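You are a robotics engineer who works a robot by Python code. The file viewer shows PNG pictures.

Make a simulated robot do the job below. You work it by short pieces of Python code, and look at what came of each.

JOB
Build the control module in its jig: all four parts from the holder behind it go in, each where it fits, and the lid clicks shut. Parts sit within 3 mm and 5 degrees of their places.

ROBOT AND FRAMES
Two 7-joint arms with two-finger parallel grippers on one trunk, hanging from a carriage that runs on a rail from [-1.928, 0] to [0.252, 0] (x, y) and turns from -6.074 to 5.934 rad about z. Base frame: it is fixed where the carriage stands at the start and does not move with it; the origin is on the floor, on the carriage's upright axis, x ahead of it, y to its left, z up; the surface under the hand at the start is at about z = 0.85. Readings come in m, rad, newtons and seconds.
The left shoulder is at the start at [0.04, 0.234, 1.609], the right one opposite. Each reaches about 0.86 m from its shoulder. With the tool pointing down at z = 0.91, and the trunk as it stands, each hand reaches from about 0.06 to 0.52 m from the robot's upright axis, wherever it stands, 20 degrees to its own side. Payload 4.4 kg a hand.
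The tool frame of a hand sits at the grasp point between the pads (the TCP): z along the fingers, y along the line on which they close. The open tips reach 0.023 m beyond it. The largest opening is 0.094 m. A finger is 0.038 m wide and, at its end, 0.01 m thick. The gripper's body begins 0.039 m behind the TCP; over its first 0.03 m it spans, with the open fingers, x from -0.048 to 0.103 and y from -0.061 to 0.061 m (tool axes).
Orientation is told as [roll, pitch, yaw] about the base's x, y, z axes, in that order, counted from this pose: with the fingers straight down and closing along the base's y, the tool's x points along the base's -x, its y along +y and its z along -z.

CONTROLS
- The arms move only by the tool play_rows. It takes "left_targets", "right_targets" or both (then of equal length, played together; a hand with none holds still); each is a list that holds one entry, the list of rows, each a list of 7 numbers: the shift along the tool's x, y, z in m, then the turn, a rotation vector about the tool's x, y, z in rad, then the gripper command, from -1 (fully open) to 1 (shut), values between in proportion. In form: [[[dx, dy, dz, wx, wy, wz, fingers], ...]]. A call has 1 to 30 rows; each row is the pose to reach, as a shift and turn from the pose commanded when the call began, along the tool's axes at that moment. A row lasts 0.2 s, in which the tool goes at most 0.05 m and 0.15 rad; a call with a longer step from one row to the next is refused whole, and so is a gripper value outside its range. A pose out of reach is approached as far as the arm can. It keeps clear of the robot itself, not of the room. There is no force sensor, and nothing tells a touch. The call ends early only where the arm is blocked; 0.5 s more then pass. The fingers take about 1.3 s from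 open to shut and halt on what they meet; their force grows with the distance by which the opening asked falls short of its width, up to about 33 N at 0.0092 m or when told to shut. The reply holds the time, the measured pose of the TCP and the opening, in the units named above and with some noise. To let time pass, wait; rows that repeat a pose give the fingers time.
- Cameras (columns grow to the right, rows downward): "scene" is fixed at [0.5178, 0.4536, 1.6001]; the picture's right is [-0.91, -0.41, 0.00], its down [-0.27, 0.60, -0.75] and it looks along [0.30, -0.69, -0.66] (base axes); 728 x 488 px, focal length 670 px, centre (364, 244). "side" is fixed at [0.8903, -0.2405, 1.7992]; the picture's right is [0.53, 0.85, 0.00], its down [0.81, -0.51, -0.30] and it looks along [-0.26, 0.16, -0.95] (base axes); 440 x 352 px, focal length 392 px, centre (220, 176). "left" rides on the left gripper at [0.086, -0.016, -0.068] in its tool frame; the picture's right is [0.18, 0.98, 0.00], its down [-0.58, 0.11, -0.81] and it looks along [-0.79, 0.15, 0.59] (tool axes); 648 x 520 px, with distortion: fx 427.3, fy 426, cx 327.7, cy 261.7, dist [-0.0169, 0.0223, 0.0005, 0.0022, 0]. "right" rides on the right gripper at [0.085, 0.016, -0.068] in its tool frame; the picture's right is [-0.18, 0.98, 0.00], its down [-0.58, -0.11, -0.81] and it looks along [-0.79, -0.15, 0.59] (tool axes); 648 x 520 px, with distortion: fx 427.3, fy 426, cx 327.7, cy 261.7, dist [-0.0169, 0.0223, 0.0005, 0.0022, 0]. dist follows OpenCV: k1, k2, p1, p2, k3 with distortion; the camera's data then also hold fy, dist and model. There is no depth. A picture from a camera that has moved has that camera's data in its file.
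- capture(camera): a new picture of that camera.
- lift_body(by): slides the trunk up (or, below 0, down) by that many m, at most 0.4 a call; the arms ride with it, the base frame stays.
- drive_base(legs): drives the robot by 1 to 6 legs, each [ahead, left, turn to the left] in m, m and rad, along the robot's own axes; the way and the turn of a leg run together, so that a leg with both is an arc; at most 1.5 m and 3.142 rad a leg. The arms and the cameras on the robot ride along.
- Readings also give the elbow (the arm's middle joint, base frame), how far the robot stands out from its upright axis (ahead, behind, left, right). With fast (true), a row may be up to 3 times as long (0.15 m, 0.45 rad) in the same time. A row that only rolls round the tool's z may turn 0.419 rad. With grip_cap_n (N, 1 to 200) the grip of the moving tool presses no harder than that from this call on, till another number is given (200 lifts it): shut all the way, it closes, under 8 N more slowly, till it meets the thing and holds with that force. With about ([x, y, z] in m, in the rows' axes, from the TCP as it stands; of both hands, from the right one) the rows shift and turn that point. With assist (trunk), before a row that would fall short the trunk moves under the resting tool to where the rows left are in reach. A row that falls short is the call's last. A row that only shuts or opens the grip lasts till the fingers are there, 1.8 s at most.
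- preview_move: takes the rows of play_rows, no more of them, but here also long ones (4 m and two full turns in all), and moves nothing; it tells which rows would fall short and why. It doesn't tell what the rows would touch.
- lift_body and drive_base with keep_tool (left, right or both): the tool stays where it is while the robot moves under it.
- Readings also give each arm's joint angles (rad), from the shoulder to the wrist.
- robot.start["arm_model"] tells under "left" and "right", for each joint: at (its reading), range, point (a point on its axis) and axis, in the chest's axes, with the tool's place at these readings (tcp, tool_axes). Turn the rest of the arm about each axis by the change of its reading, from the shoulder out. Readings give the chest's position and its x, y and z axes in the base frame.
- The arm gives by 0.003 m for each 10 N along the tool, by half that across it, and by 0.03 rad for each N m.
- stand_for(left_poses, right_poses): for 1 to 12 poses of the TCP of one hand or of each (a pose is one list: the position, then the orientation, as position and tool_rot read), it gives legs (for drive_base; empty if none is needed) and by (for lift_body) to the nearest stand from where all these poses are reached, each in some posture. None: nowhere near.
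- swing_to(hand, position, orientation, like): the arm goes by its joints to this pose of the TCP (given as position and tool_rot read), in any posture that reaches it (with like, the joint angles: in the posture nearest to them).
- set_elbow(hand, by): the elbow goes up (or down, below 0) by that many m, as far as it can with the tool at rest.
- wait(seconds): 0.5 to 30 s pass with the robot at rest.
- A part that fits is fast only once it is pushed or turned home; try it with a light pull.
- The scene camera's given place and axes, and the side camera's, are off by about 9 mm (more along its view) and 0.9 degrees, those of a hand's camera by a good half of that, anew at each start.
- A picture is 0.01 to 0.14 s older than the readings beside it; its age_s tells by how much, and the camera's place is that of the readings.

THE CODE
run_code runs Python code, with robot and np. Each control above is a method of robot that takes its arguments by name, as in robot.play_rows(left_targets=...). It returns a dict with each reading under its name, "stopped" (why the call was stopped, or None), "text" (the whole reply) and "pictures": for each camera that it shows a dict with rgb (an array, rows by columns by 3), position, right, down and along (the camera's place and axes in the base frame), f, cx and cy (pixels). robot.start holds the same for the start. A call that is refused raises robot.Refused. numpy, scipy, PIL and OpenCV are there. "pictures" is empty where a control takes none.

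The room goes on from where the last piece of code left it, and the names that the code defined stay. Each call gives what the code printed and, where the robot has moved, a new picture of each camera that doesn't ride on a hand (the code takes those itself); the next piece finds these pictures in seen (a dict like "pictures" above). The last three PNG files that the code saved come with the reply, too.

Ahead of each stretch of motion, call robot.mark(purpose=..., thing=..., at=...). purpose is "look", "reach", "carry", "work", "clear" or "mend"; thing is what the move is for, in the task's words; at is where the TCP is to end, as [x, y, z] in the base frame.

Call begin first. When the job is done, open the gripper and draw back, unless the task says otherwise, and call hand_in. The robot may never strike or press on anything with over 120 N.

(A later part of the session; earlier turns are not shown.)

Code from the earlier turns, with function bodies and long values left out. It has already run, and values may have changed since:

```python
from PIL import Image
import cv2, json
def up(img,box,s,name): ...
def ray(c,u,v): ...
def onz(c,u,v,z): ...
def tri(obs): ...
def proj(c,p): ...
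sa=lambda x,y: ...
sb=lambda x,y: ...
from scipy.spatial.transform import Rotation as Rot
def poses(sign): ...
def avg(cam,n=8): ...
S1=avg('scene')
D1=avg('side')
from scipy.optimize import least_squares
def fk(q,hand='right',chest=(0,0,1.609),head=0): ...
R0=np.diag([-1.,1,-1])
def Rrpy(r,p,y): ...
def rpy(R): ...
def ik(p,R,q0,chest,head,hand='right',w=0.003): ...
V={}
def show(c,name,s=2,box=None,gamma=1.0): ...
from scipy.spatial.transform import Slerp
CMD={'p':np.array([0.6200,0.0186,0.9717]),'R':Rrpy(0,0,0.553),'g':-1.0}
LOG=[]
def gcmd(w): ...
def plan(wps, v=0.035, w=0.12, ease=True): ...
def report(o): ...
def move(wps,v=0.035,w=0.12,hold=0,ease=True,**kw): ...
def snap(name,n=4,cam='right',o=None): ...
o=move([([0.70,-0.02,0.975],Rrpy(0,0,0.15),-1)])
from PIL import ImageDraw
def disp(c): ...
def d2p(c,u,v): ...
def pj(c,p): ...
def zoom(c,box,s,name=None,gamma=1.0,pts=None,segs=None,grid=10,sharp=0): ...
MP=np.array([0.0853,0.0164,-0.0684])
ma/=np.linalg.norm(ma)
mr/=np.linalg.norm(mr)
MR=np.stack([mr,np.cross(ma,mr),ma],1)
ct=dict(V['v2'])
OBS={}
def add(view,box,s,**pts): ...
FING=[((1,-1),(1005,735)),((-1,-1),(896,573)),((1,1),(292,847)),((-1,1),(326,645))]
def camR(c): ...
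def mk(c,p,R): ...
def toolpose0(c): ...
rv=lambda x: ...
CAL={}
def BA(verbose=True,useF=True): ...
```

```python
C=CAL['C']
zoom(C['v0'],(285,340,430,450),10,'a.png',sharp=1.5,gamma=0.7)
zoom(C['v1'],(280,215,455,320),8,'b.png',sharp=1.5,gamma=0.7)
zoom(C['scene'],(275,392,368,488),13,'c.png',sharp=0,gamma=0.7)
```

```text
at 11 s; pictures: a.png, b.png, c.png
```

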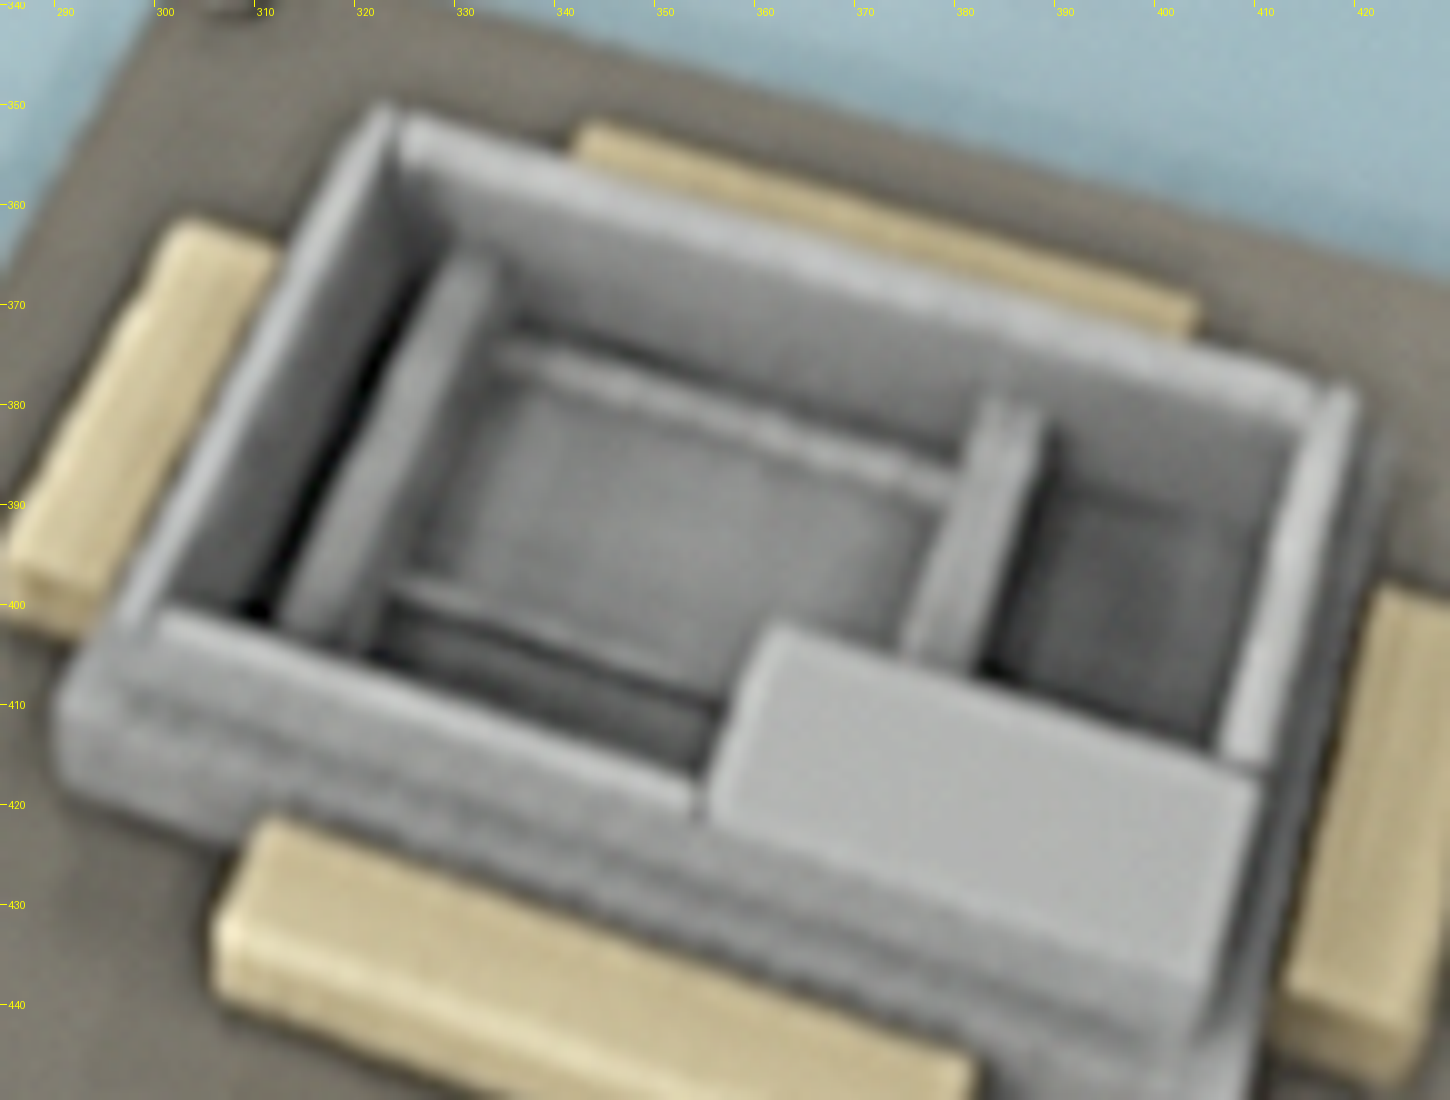

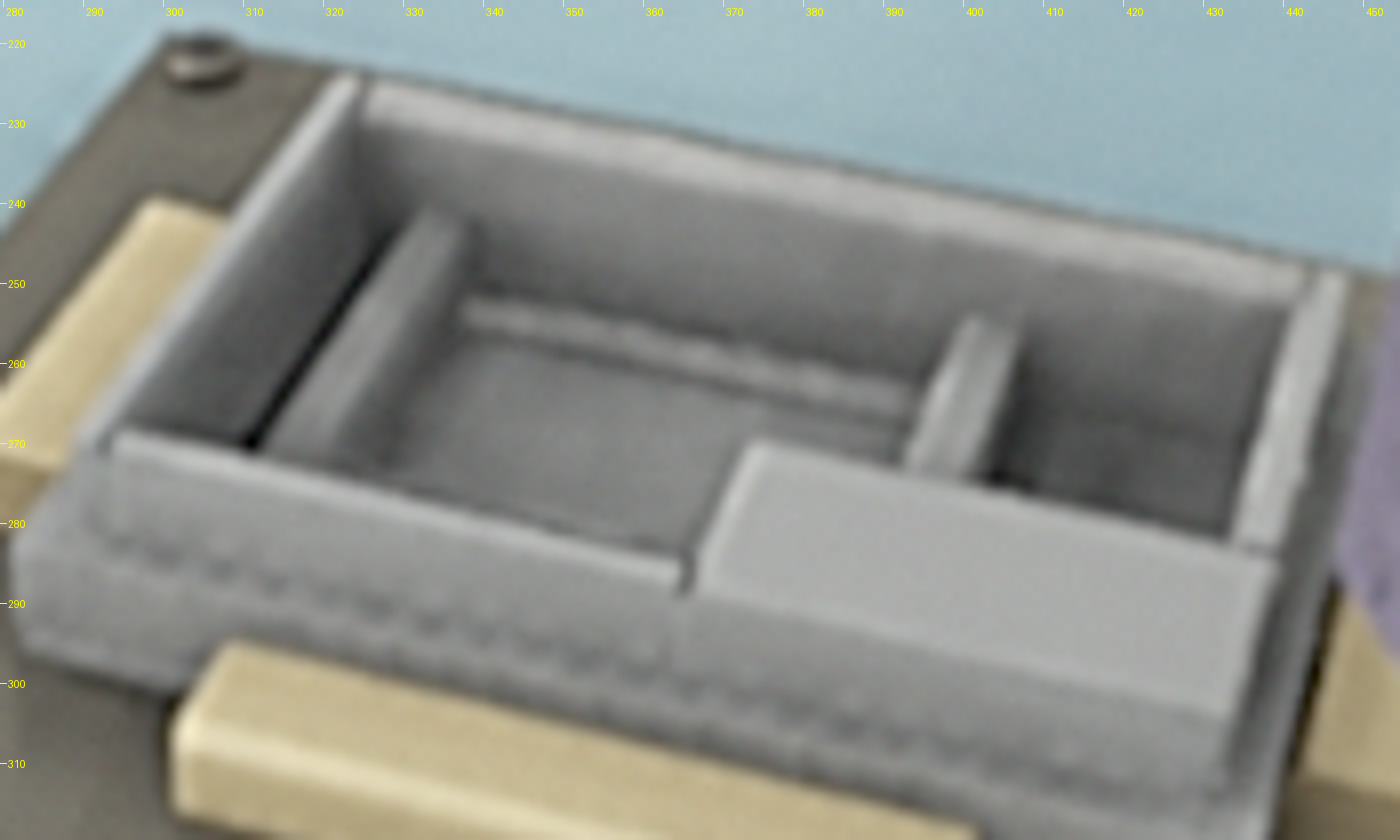

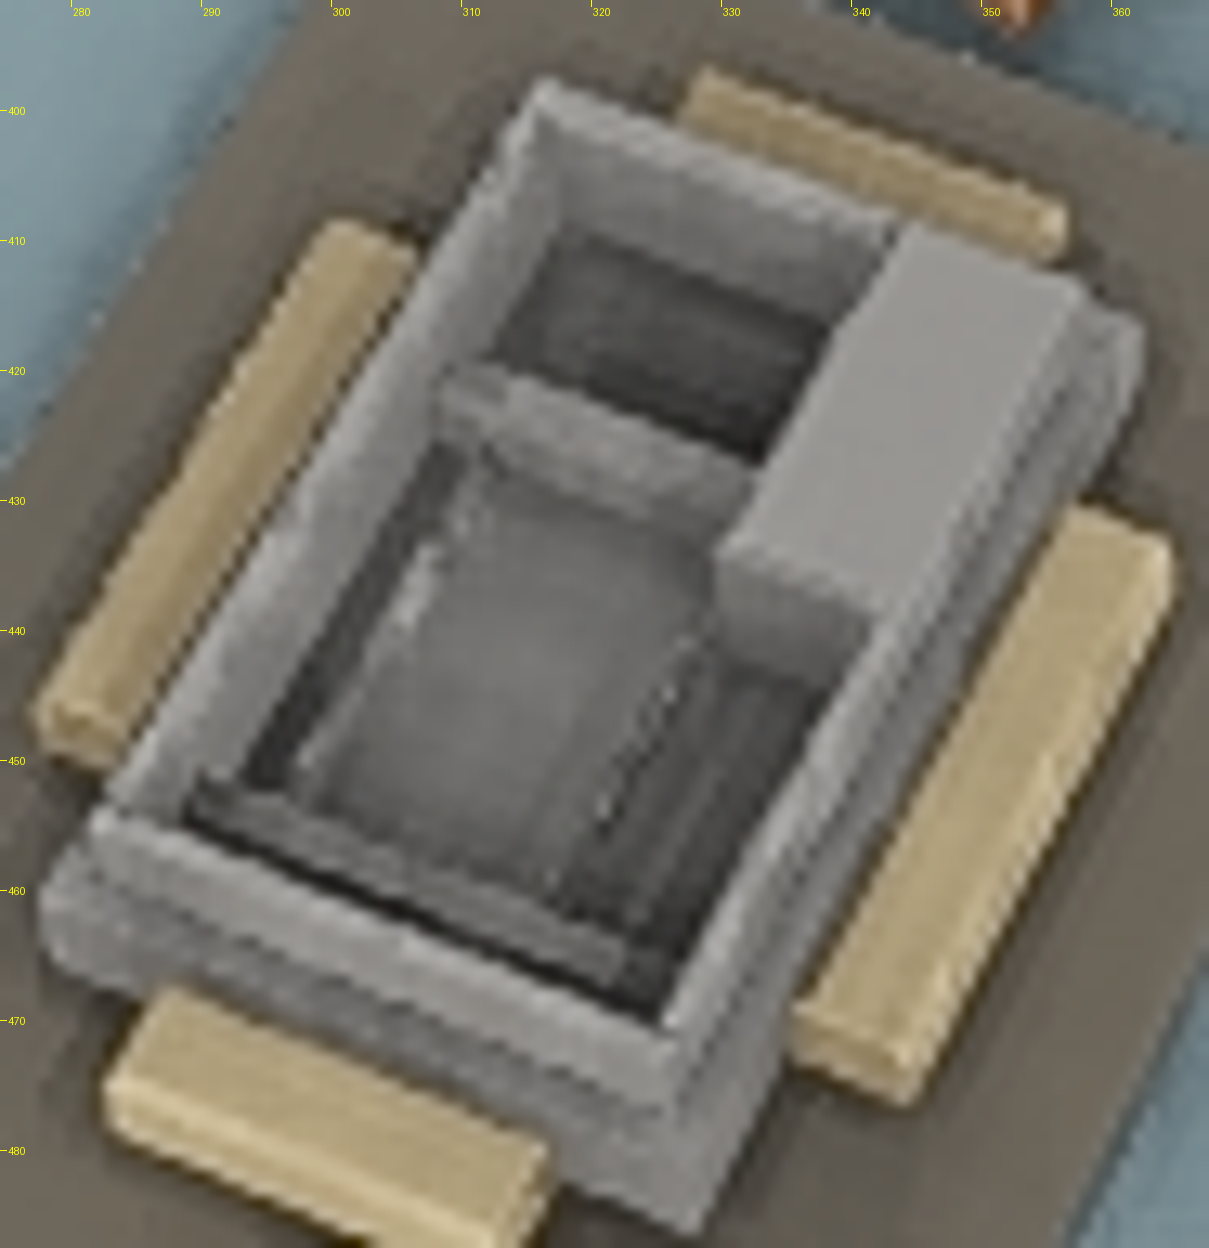

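```python
def px(box,s,x,y): return (box[0]+(x+.5)/s-.5,box[1]+(y+.5)/s-.5)
def rayd(c,u,v): return ray(c,*d2p(c,u,v))
def zd(c,u,v,z): return onz(c,*d2p(c,u,v),z)
BX={'v0':((285,340),10),'v1':((280,215),8),'v2':((70,285),4),'scene':((275,392),13)}
def line(axis,**obs):
    k=1-axis;A=[];b=[]
    for v,pts in obs.items():
        for q in pts:
            o,d=rayd(CAL['C'][v],*px(*BX[v],*q)); n=np.array([d[2],-d[k]]);n/=np.linalg.norm(n)
            A.append(n);b.append(n@[o[k],o[2]])
    s=np.linalg.lstsq(A,b,rcond=None)[0]; return s,((np.array(A)@s-b)*1000).round(1)
print('far border',line(1,v0=[(520,358),(940,488)],v1=[(480,316),(900,398)],v2=[(380,256),(660,247)],scene=[(310,760),(430,550)]))
print('near border light',line(1,v0=[(410,590),(690,685)],scene=[(600,810),(690,645)]))
print('near border dark',line(1,v0=[(400,615),(710,715)],v2=[(340,422),(535,416)],scene=[(610,820),(700,655)]))
print('-y rib +y edge',line(0,v0=[(985,400),(900,655)],v1=[(968,318),(905,468)],v2=[(686,185),(660,343)],scene=[(470,390),(740,500)]))
print('-y rib -y edge',line(0,v0=[(1042,410),(975,675)],v1=[(1020,322),(972,478)],v2=[(720,185),(697,343)],scene=[(490,362),(765,462)]))
print('+y rib +y edge',line(0,v0=[(450,255),(275,625)],v1=[(425,205),(262,450)],scene=[(200,805),(615,975)]))
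print('+y rib -y edge',line(0,v0=[(500,265),(330,640)],v1=[(470,215),(325,462)],scene=[(205,772),(620,930)]))
print('far wall inner top',line(1,v0=[(410,160),(1295,425)],v1=[(370,120),(1290,300)],v2=[(380,150),(870,136)]))
print('floor at far wall',line(1,v0=[(1080,495),(1240,535)],v1=[(1030,410),(1230,450)],v2=[(730,213),(860,210)],scene=[(565,235),(500,355)]))
print('ledge near edge',line(1,v1=[(20,550),(1200,800)],v2=[(70,570),(920,547)]))
def ortho(c,x0,x1,y0,y1,z,res=0.0002,gamma=0.7):
    xs=np.arange(x1,x0,-res);ys=np.arange(y1,y0,-res)
    Y,X=np.meshgrid(ys,xs);uv=pj(c,np.stack([X.ravel(),Y.ravel(),np.full(X.size,z)],1)).reshape(*X.shape,2).astype(np.float32)
    im=cv2.remap(disp(c),uv[...,0],uv[...,1],cv2.INTER_CUBIC); im=(255*(im/255.)**gamma).astype(np.uint8)
    I=Image.fromarray(im);d=ImageDraw.Draw(I)
    for x in np.arange(np.ceil(x0*100),x1*100): yy=(x1-x/100)/res; d.line([0,yy,8,yy],fill=(255,255,0)); d.text((10,yy-5),'%d'%(x*10),fill=(255,255,0))
    for y in np.arange(np.ceil(y0*100),y1*100): xx=(y1-y/100)/res; d.line([xx,0,xx,8],fill=(255,255,0)); d.text((xx+2,8),'%d'%(y*10),fill=(255,255,0))
    return np.array(I)
ims=[ortho(C[v],0.72,0.81,-0.02,0.10,0.861) for v in ['v0','v1','v2','scene']]
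Image.fromarray(np.vstack([np.hstack(ims[:2]),np.hstack(ims[2:])])).save('a.png')
```

```text
far border (array([0.7845, 0.8595]), array([-0.1, -0.1, -0.2,  0.7, -0.4, -0.1,  0. ,  0.3]))
near border light (array([0.7565, 0.8598]), array([ 0.1, -0.1, -0.1,  0.1]))
near border dark (array([0.7552, 0.8591]), array([-0.7, -0.5,  0.5,  0.5,  0. ,  0.2]))
-y rib +y edge (array([0.0246, 0.8676]), array([ 0.5,  0.5, -0.2, -0.1, -0.3, -0.2, -0.2,  0.1]))
-y rib -y edge (array([0.0196, 0.8666]), array([ 0.5, -0.9,  0.5, -0.4,  0. ,  0.2,  0.4, -0.3]))
+y rib +y edge (array([0.0756, 0.8674]), array([ 0.2,  0.2, -0.2, -0.2,  0. , -0.1]))
+y rib -y edge (array([0.0711, 0.8662]), array([ 0.3,  0.1,  0.3, -0.6,  0.5, -0.6]))
far wall inner top (array([0.7906, 0.8744]), array([ 0.2, -0. , -0.3,  0.4, -0.2, -0. ]))
floor at far wall (array([0.7892, 0.8594]), array([-0.8, -0.1, -0.6, -0.3,  1. ,  0.9,  0.2, -0.3]))
ledge near edge (array([0.7273, 0.8715]), array([-1.7,  1.6,  0.3, -0.2]))
at 11 s; pictures: a.png
```

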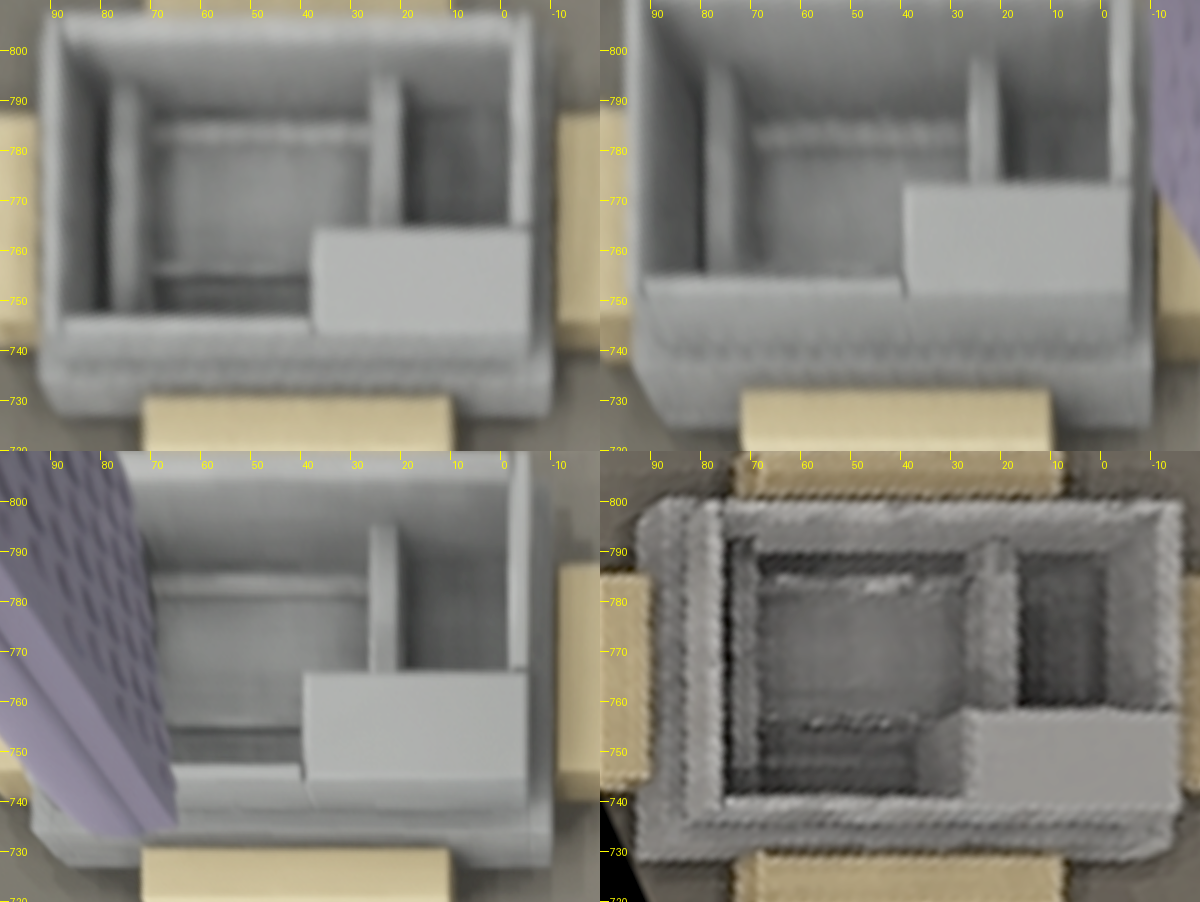

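```python
X=CAL['X']
def frame(p1,p2,p3,p4):
    c=(p1+p2+p3+p4)/4;u=(p1+p2-p3-p4)/2;v=(p1+p3-p2-p4)/2;Lu,Lv=np.linalg.norm(u),np.linalg.norm(v)
    u=u/Lu;v=v-u*(u@v);v/=np.linalg.norm(v);return c,np.stack([u,v,np.cross(u,v)],1),Lu,Lv
pc,pR,Lu,Lv=frame(X['P1'],X['P2'],X['P3'],X['P4']);print(pc,np.degrees(Rot.from_matrix(pR).as_euler('xyz')),Lu,Lv)
Rg=pR@rv([0,-np.radians(4),0])@R0
tip=pc+pR@np.array([0.0115,0,-0.0027]); pg=tip-Rg[:,2]*0.0233
print(pg,rpy(Rg))
for a in (1,-1):
    for y in (0.014,0.024,-0.014,-0.024): print(a,y,pg+Rg@np.array([a*0.018,y,0.0233]))
robot.mark(purpose='reach',thing='orange pad',at=pg.tolist())
o=move([(pg-Rg[:,2]*0.035,Rg,gcmd(0.029))],v=0.025,w=0.09)
snap('v3',o=o); show(V['v3'],'a.png')
```

```text
[ 0.7774 -0.0653  0.8582] [ -9.6125  -1.5507 -17.6293] 0.043838205304397894 0.023809001673815274
[ 0.7874 -0.0649  0.8787] [-0.1685 -0.0959 -0.296 ]
1 0.014 [ 0.7754 -0.0509  0.8518]
1 0.024 [ 0.7785 -0.0415  0.8501]
1 -0.014 [ 0.767  -0.0771  0.8564]
1 -0.024 [ 0.7639 -0.0865  0.8581]
-1 0.014 [ 0.8097 -0.0613  0.8552]
-1 0.024 [ 0.8127 -0.0519  0.8535]
-1 -0.014 [ 0.8012 -0.0876  0.8599]
-1 -0.024 [ 0.7982 -0.097   0.8616]
t 12.9 stop None pos [0.7859, -0.0581, 0.9129] rot [-0.171, -0.091, -0.29] w 0.0291 | d mm [-0.   0.2 -0.1] dr [-0.001   0.0054  0.0058] 
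  q [0.143, 0.34, -0.243, 1.438, 0.197, -1.607, 1.038] elbow [0.5357, -0.2353, 1.1218] chest [0.2438, 0.0, 1.4685]
at 13 s; pictures: scene, side, a.png
```

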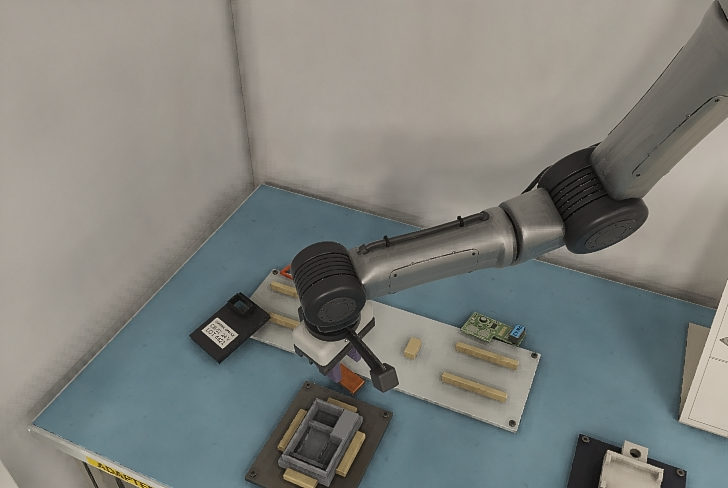

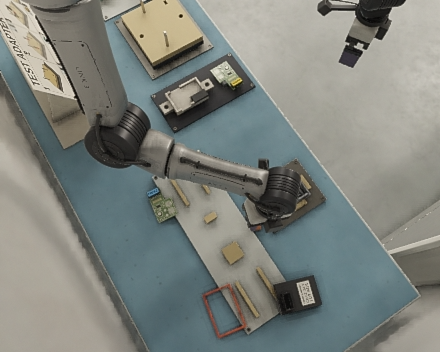

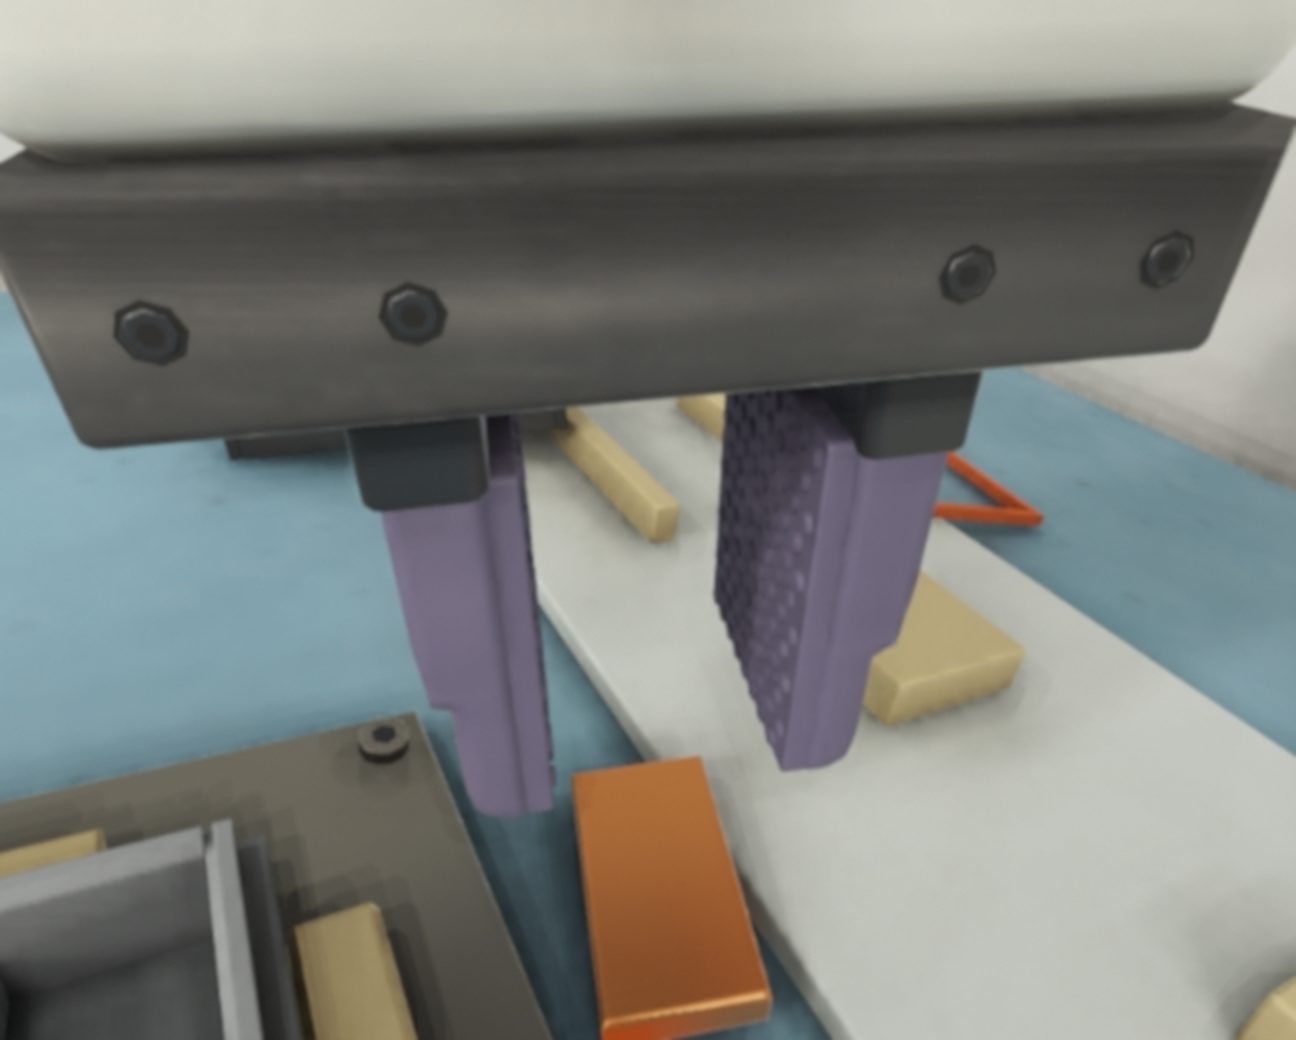

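```python
def calcam(c):
    p,R=toolpose0(c); return mk(c,p+R@CAL['mp'],R@CAL['mR'])
def toolcam(c): return mk(c,CAL['mp'],CAL['mR'])
c=calcam(V['v3'])
zoom(c,(170,300,460,520),5,'a.png',sharp=1,grid=20,pts=[X[k] for k in ['P1','P2','P3','P4','J2','PC2','H2']])
fw=0.018;tz=0.0233
def fsegs(w,th=0.01):
    s=[]
    for b in (1,-1):
        for y in (w/2,w/2+th):
            s+=[([fw,b*y,tz],[-fw,b*y,tz]),([fw,b*y,tz],[fw,b*y,tz-0.02])]
        s+=[([fw,b*w/2,tz],[fw,b*(w/2+th),tz])]
    return s
zoom(toolcam(V['v3']),(190,270,470,420),5,'b.png',sharp=1,grid=20,segs=fsegs(0.0291))
zoom(c,(0,340,230,520),6,'c.png',sharp=1,grid=20,gamma=0.8)
```

```text
at 13 s; pictures: a.png, b.png, c.png
```

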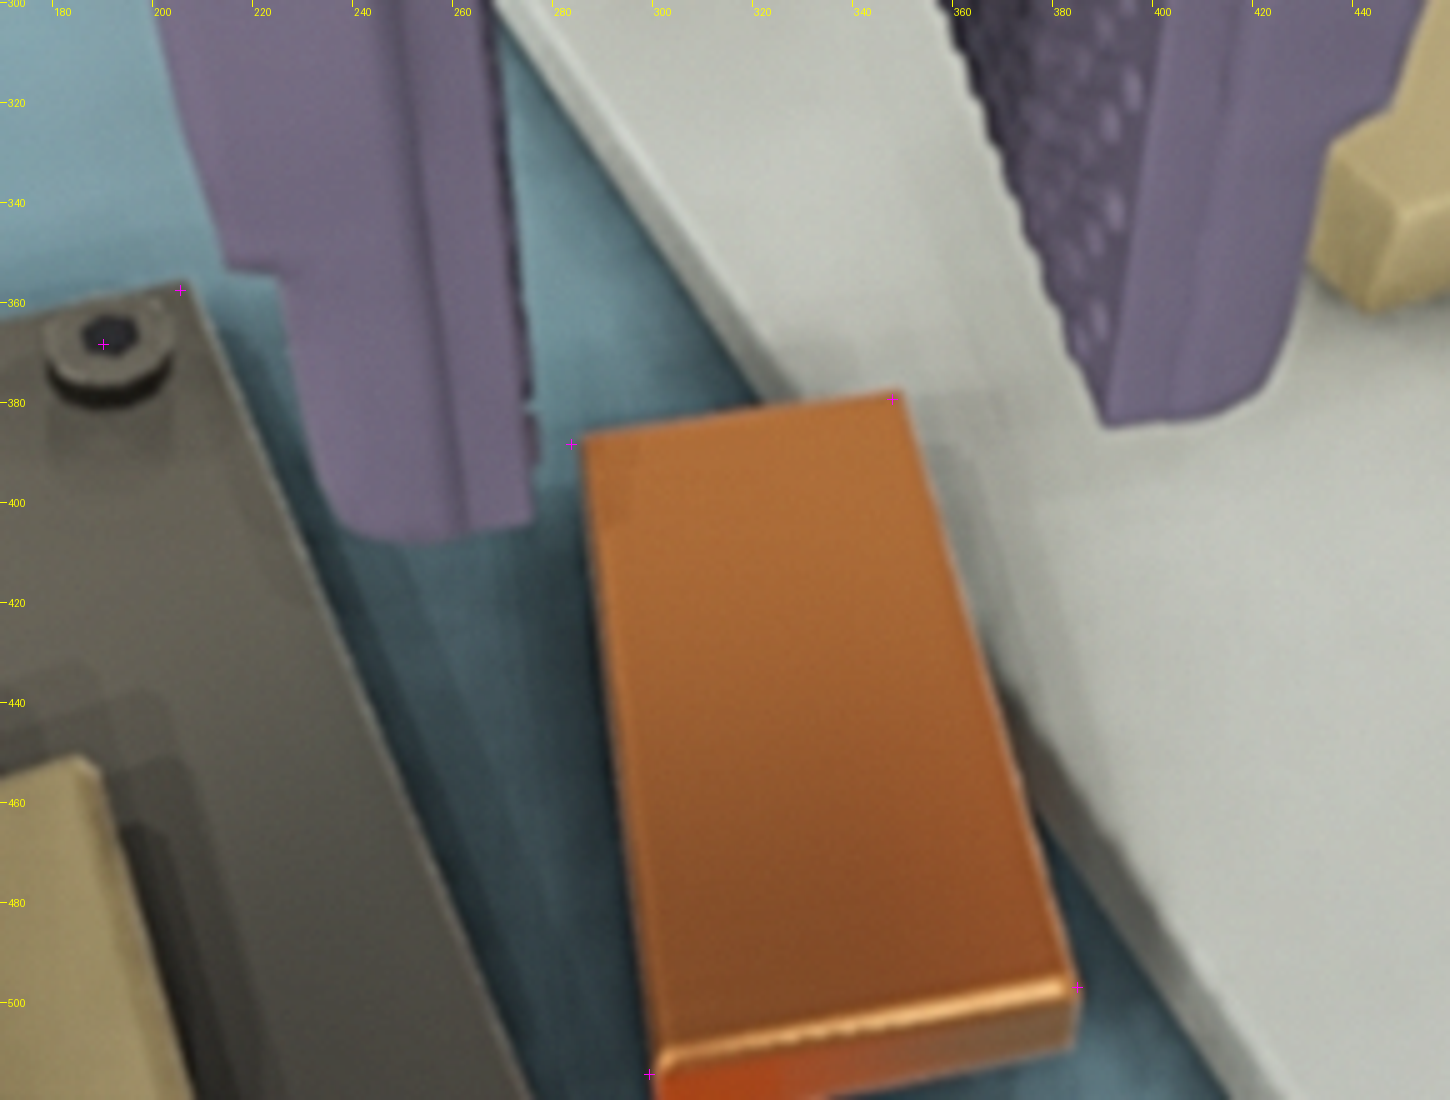

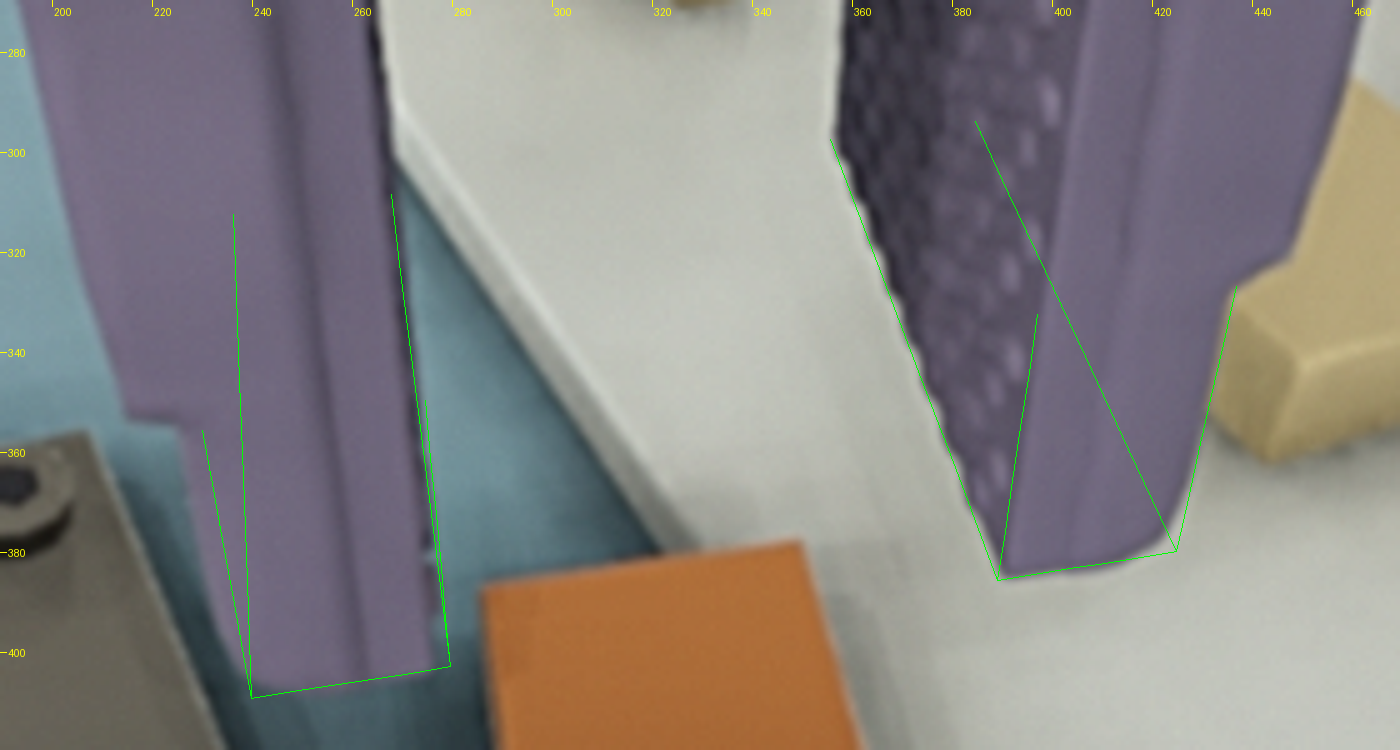

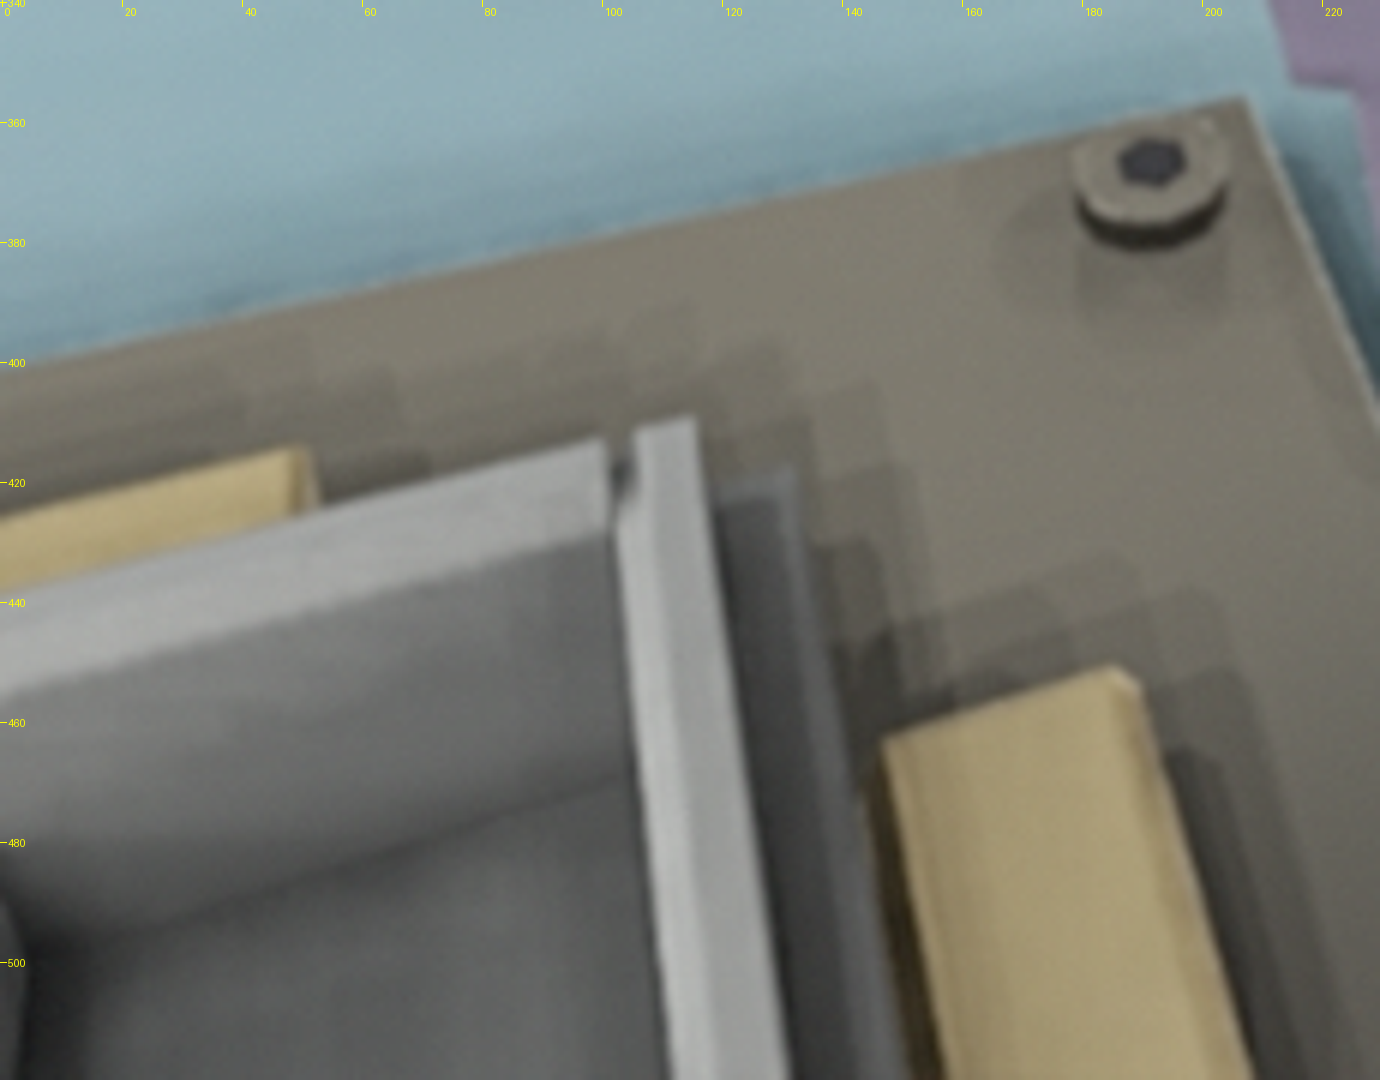

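```python
add('v3',(170,300),5,P1=(581,436),P2=(902,387),P3=(655,1066),P4=(1081,990))
add('v3',(0,340),6,J2=(1152,162),PC2=(1247,95),H2=(695,415))
add('v3',(0,0),2,G2=(1044,518))
FING=[(1,-1,0.0939,(502.25,367.25)),(-1,-1,0.0939,(447.75,286.25)),(1,1,0.0939,(145.75,423.25)),(-1,1,0.0939,(162.75,322.25)),
      (1,-1,0.0291,px((170,300),5,1103,428)),(1,1,0.0291,px((170,300),5,533,521)),(-1,-1,0.0291,px((190,270),5,835,148))]
def BA(verbose=True,show=None):
    views=list(OBS); names=sorted({n for v in views for n in OBS[v] if sum(n in OBS[u] for u in views)>1})
    X0=[tri([(V[v],*d2p(V[v],*OBS[v][n])) for v in views if n in OBS[v]])[0] for n in names]
    T0={v:(toolpose0(V[v]) if 'dist' in V[v] else (V[v]['position'],Rot.from_matrix(camR(V[v])).as_matrix())) for v in views}
    nv=len(views)
    def cams(x):
        mp=MP+x[:3];mR=MR@rv(x[3:6]);C={};TP={}
        for i,v in enumerate(views):
            e=x[9+6*i:15+6*i];p=T0[v][0]+e[:3];R=rv(e[3:])@T0[v][1]
            TP[v]=(p,R)
            C[v]=mk(V[v],p+R@mp,R@mR) if 'dist' in V[v] else mk(V[v],p,R)
        return mp,mR,C,TP
    def f(x,det=False):
        mp,mR,C,TP=cams(x);X=dict(zip(names,x[9+6*nv:].reshape(-1,3)));r=[x[:3]/0.004,x[3:6]/0.007,x[6:9]/np.array([0.001,0.0006,0.0005])];D={}
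        for i,v in enumerate(views):
            e=x[9+6*i:15+6*i]
            r+=[e[:3]/0.0005,e[3:]/0.0018] if 'dist' in V[v] else [e[:3]/0.009,e[3:]/0.012]
            ns=[n for n in OBS[v] if n in X]
            d=pj(C[v],[X[n] for n in ns])-np.array([OBS[v][n] for n in ns]); D[v]=dict(zip(ns,d.round(1).tolist()))
            r.append((d/np.array([0.3 if n[0]=='J' else 0.6 for n in ns])[:,None]).ravel())
        ct=mk(V['v0'],mp,mR)
        d=pj(ct,[[a*(.019+x[6]),b*(w/2+x[7]),.023+x[8]] for a,b,w,_ in FING])-np.array([u[3] for u in FING]); D['F']=d.round(1).tolist()
        r.append(d.ravel()/1.0)
        return D if det else np.concatenate(r)
    x0=np.r_[np.zeros(9+6*nv),np.ravel(X0)]
    s=least_squares(f,x0,x_scale=0.001,loss='soft_l1',f_scale=2.0)
    mp,mR,C,TP=cams(s.x);X=dict(zip(names,s.x[9+6*nv:].reshape(-1,3)))
    sd=np.sqrt(np.diag(np.linalg.inv(s.jac.T@s.jac)))
    CAL.update(mp=mp,mR=mR,C=C,TP=TP,X=X,fing=s.x[6:9])
    print('cost',s.cost,len(s.fun),'mount',s.x[:9],'sd',sd[:9])
    D=f(s.x,True)
    for i,v in enumerate(views):
        if verbose is True or v in verbose: print(v,s.x[9+6*i:15+6*i],D[v])
    print('F',D['F'])
    for i,n in enumerate(names):
        if show is None or n[0] in show: print(n,X[n],(sd[9+6*nv+3*i:12+6*nv+3*i]*1000).round(1))
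BA(['v3','v2'])
X=CAL['X'];pc,pR,Lu,Lv=frame(X['P1'],X['P2'],X['P3'],X['P4']);print(pc,np.degrees(Rot.from_matrix(pR).as_euler('xyz')),Lu,Lv)
tp,tR=CAL['TP']['v3'];print('tool',tp,rpy(tR),'cmd',CMD['p'],rpy(CMD['R']))
print('pad in tool',[tR.T@(X[k]-tp) for k in ['P1','P2','P3','P4']])
# thickness from the near bottom corner
c=CAL['C']['v3'];print([ (t,pj(c,X['P4']-pR[:,2]*t)) for t in (0.004,0.005,0.006)],px((170,300),5,1073,1046))
```

```text
cost 34.14828423314663 263 mount [ 0.0007 -0.0003 -0.0033 -0.0077  0.0074 -0.0001 -0.001   0.0007  0.0001] sd [0.0006 0.0003 0.0007 0.0022 0.0025 0.0019 0.0002 0.0002 0.0005]
v2 [ 0.0001  0.0002 -0.0002  0.0003 -0.0009 -0.0022] {'J2': [-0.0, -0.0], 'J4': [-0.0, 0.3], 'PC2': [0.3, -0.4], 'PC4': [0.3, 0.2], 'K1': [-0.2, 0.1], 'K2': [-0.0, -0.3], 'K3': [0.3, -0.5], 'K4': [-0.3, -0.5], 'H2': [-0.1, 0.1], 'P1': [0.2, -0.2], 'P2': [0.1, -0.5], 'P3': [-0.3, 0.2], 'P4': [-0.9, 0.8], 'J3': [0.1, -0.1]}
v3 [ 0.0001 -0.     -0.0003  0.0009  0.0012  0.0003] {'P1': [-0.1, 0.0], 'P2': [-0.0, 0.3], 'P3': [0.1, -0.1], 'P4': [0.2, -0.6], 'J2': [0.0, 0.1], 'PC2': [-0.1, 0.2], 'H2': [-0.2, -0.1], 'G2': [-0.0, 0.4]}
F [[-0.8, 0.4], [0.0, 0.4], [-0.1, 0.4], [-0.3, -0.0], [0.2, 0.1], [0.7, -0.6], [0.4, -1.1]]
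B1 [ 0.6539 -0.2637  0.8539] [1.  0.9 1.6]
B2 [ 0.6613 -0.2134  0.8613] [1.  0.9 1.4]
B3 [ 0.6164 -0.2068  0.8623] [0.9 0.9 1.6]
G1 [ 0.954  -0.2798  0.8537] [1.6 1.4 1.8]
G2 [ 0.8562 -0.2634  0.8531] [1.  1.2 1.2]
G3 [ 0.8687 -0.1956  0.8591] [1.3 1.2 1.6]
G4 [ 0.9675 -0.2148  0.8587] [1.6 1.3 1.8]
H1 [0.7929 0.0857 0.8782] [1.2 0.6 1.3]
H2 [ 0.7931 -0.0064  0.8778] [1.2 0.5 1.2]
J1 [0.8206 0.1117 0.8595] [1.1 0.6 1.2]
J2 [ 0.82   -0.0325  0.8599] [1.  0.5 1.1]
J3 [0.7061 0.1118 0.8598] [0.9 0.6 1.3]
J4 [ 0.7057 -0.0321  0.8607] [0.8 0.4 1.1]
K1 [0.7526 0.0348 0.8774] [1.  0.5 1.2]
K2 [ 0.7525 -0.0062  0.8778] [1.1 0.4 1.3]
K3 [0.7332 0.0344 0.8775] [1.  0.5 1.3]
K4 [ 0.7328 -0.0064  0.8783] [1.  0.4 1.3]
P1 [ 0.8005 -0.0607  0.8591] [1.1 0.7 1.4]
P2 [ 0.7935 -0.0826  0.863 ] [1.  0.7 1.2]
P3 [ 0.7594 -0.0472  0.8569] [0.9 0.5 1.3]
P4 [ 0.752  -0.0696  0.8609] [0.8 0.6 1.2]
PC1 [0.8282 0.1195 0.8558] [1.4 0.8 1.7]
PC2 [ 0.8276 -0.0402  0.8563] [1.4 0.6 1.4]
PC3 [0.6991 0.1197 0.8558] [1.5 1.2 2.1]
PC4 [ 0.6983 -0.0398  0.8576] [0.9 0.4 1.4]
S1 [ 0.9753 -0.2128  0.8567] [1.6 1.2 1.5]
S2 [ 0.5501 -0.2126  0.8575] [1.2 1.8 2.5]
S3 [ 0.5499 -0.0881  0.8568] [1.1 1.5 2.4]
[ 0.7763 -0.065   0.86  ] [ -9.5528  -2.7936 -17.7887] 0.04346056184096911 0.023675374814632052
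tool [ 0.7852 -0.058   0.9131] [-0.1707 -0.0912 -0.2912] cmd [ 0.7859 -0.0583  0.913 ] [-0.1685 -0.0959 -0.296 ]
pad in tool [array([-0.0104,  0.0112,  0.054 ]), array([-0.0104, -0.0122,  0.0542]), array([0.0329, 0.012 , 0.0522]), array([ 0.0332, -0.012 ,  0.0521])]
[(0.004, array([[384.9165, 504.4191]])), (0.005, array([[384.6472, 506.2255]])), (0.006, array([[384.3803, 508.0159]]))] (384.2, 508.8)
at 13 s; pictures: none, as the robot has not moved
```

```python
Rg=CMD['R'];pg=CMD['p']+Rg@np.array([0,-0.0002,0.0338])
o=move([(pg,Rg,CMD['g'])],v=0.012)
snap('v4',o=o)
o=move([(pg,Rg,1)],grip_cap_n=18)
snap('v5',o=o)
zoom(V['v4'],(170,260,470,460),4,'a.png',sharp=1,grid=20);zoom(V['v5'],(170,260,470,460),4,'b.png',sharp=1,grid=20)
```

```text
t 14.0 stop None pos [0.787, -0.0624, 0.8853] rot [-0.163, -0.084, -0.288] w 0.0281 | d mm [-0.3  2.4  5.4] dr [0.0087 0.0098 0.0085] 
  q [0.15, 0.33, -0.243, 1.342, 0.199, -1.518, 1.018] elbow [0.5312, -0.2315, 1.1203] chest [0.2437, -0.0002, 1.4689]
t 15.6 stop None pos [0.7888, -0.0637, 0.8847] rot [-0.169, -0.088, -0.296] w 0.0001 | d mm [1.5 1.1 4.8] dr [ 0.0018  0.0077 -0.0001] 
  q [0.154, 0.326, -0.243, 1.332, 0.19, -1.517, 1.025] elbow [0.5353, -0.2295, 1.1207] chest [0.2442, -0.0001, 1.4685]
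at 16 s; pictures: scene, side, a.png, b.png
```

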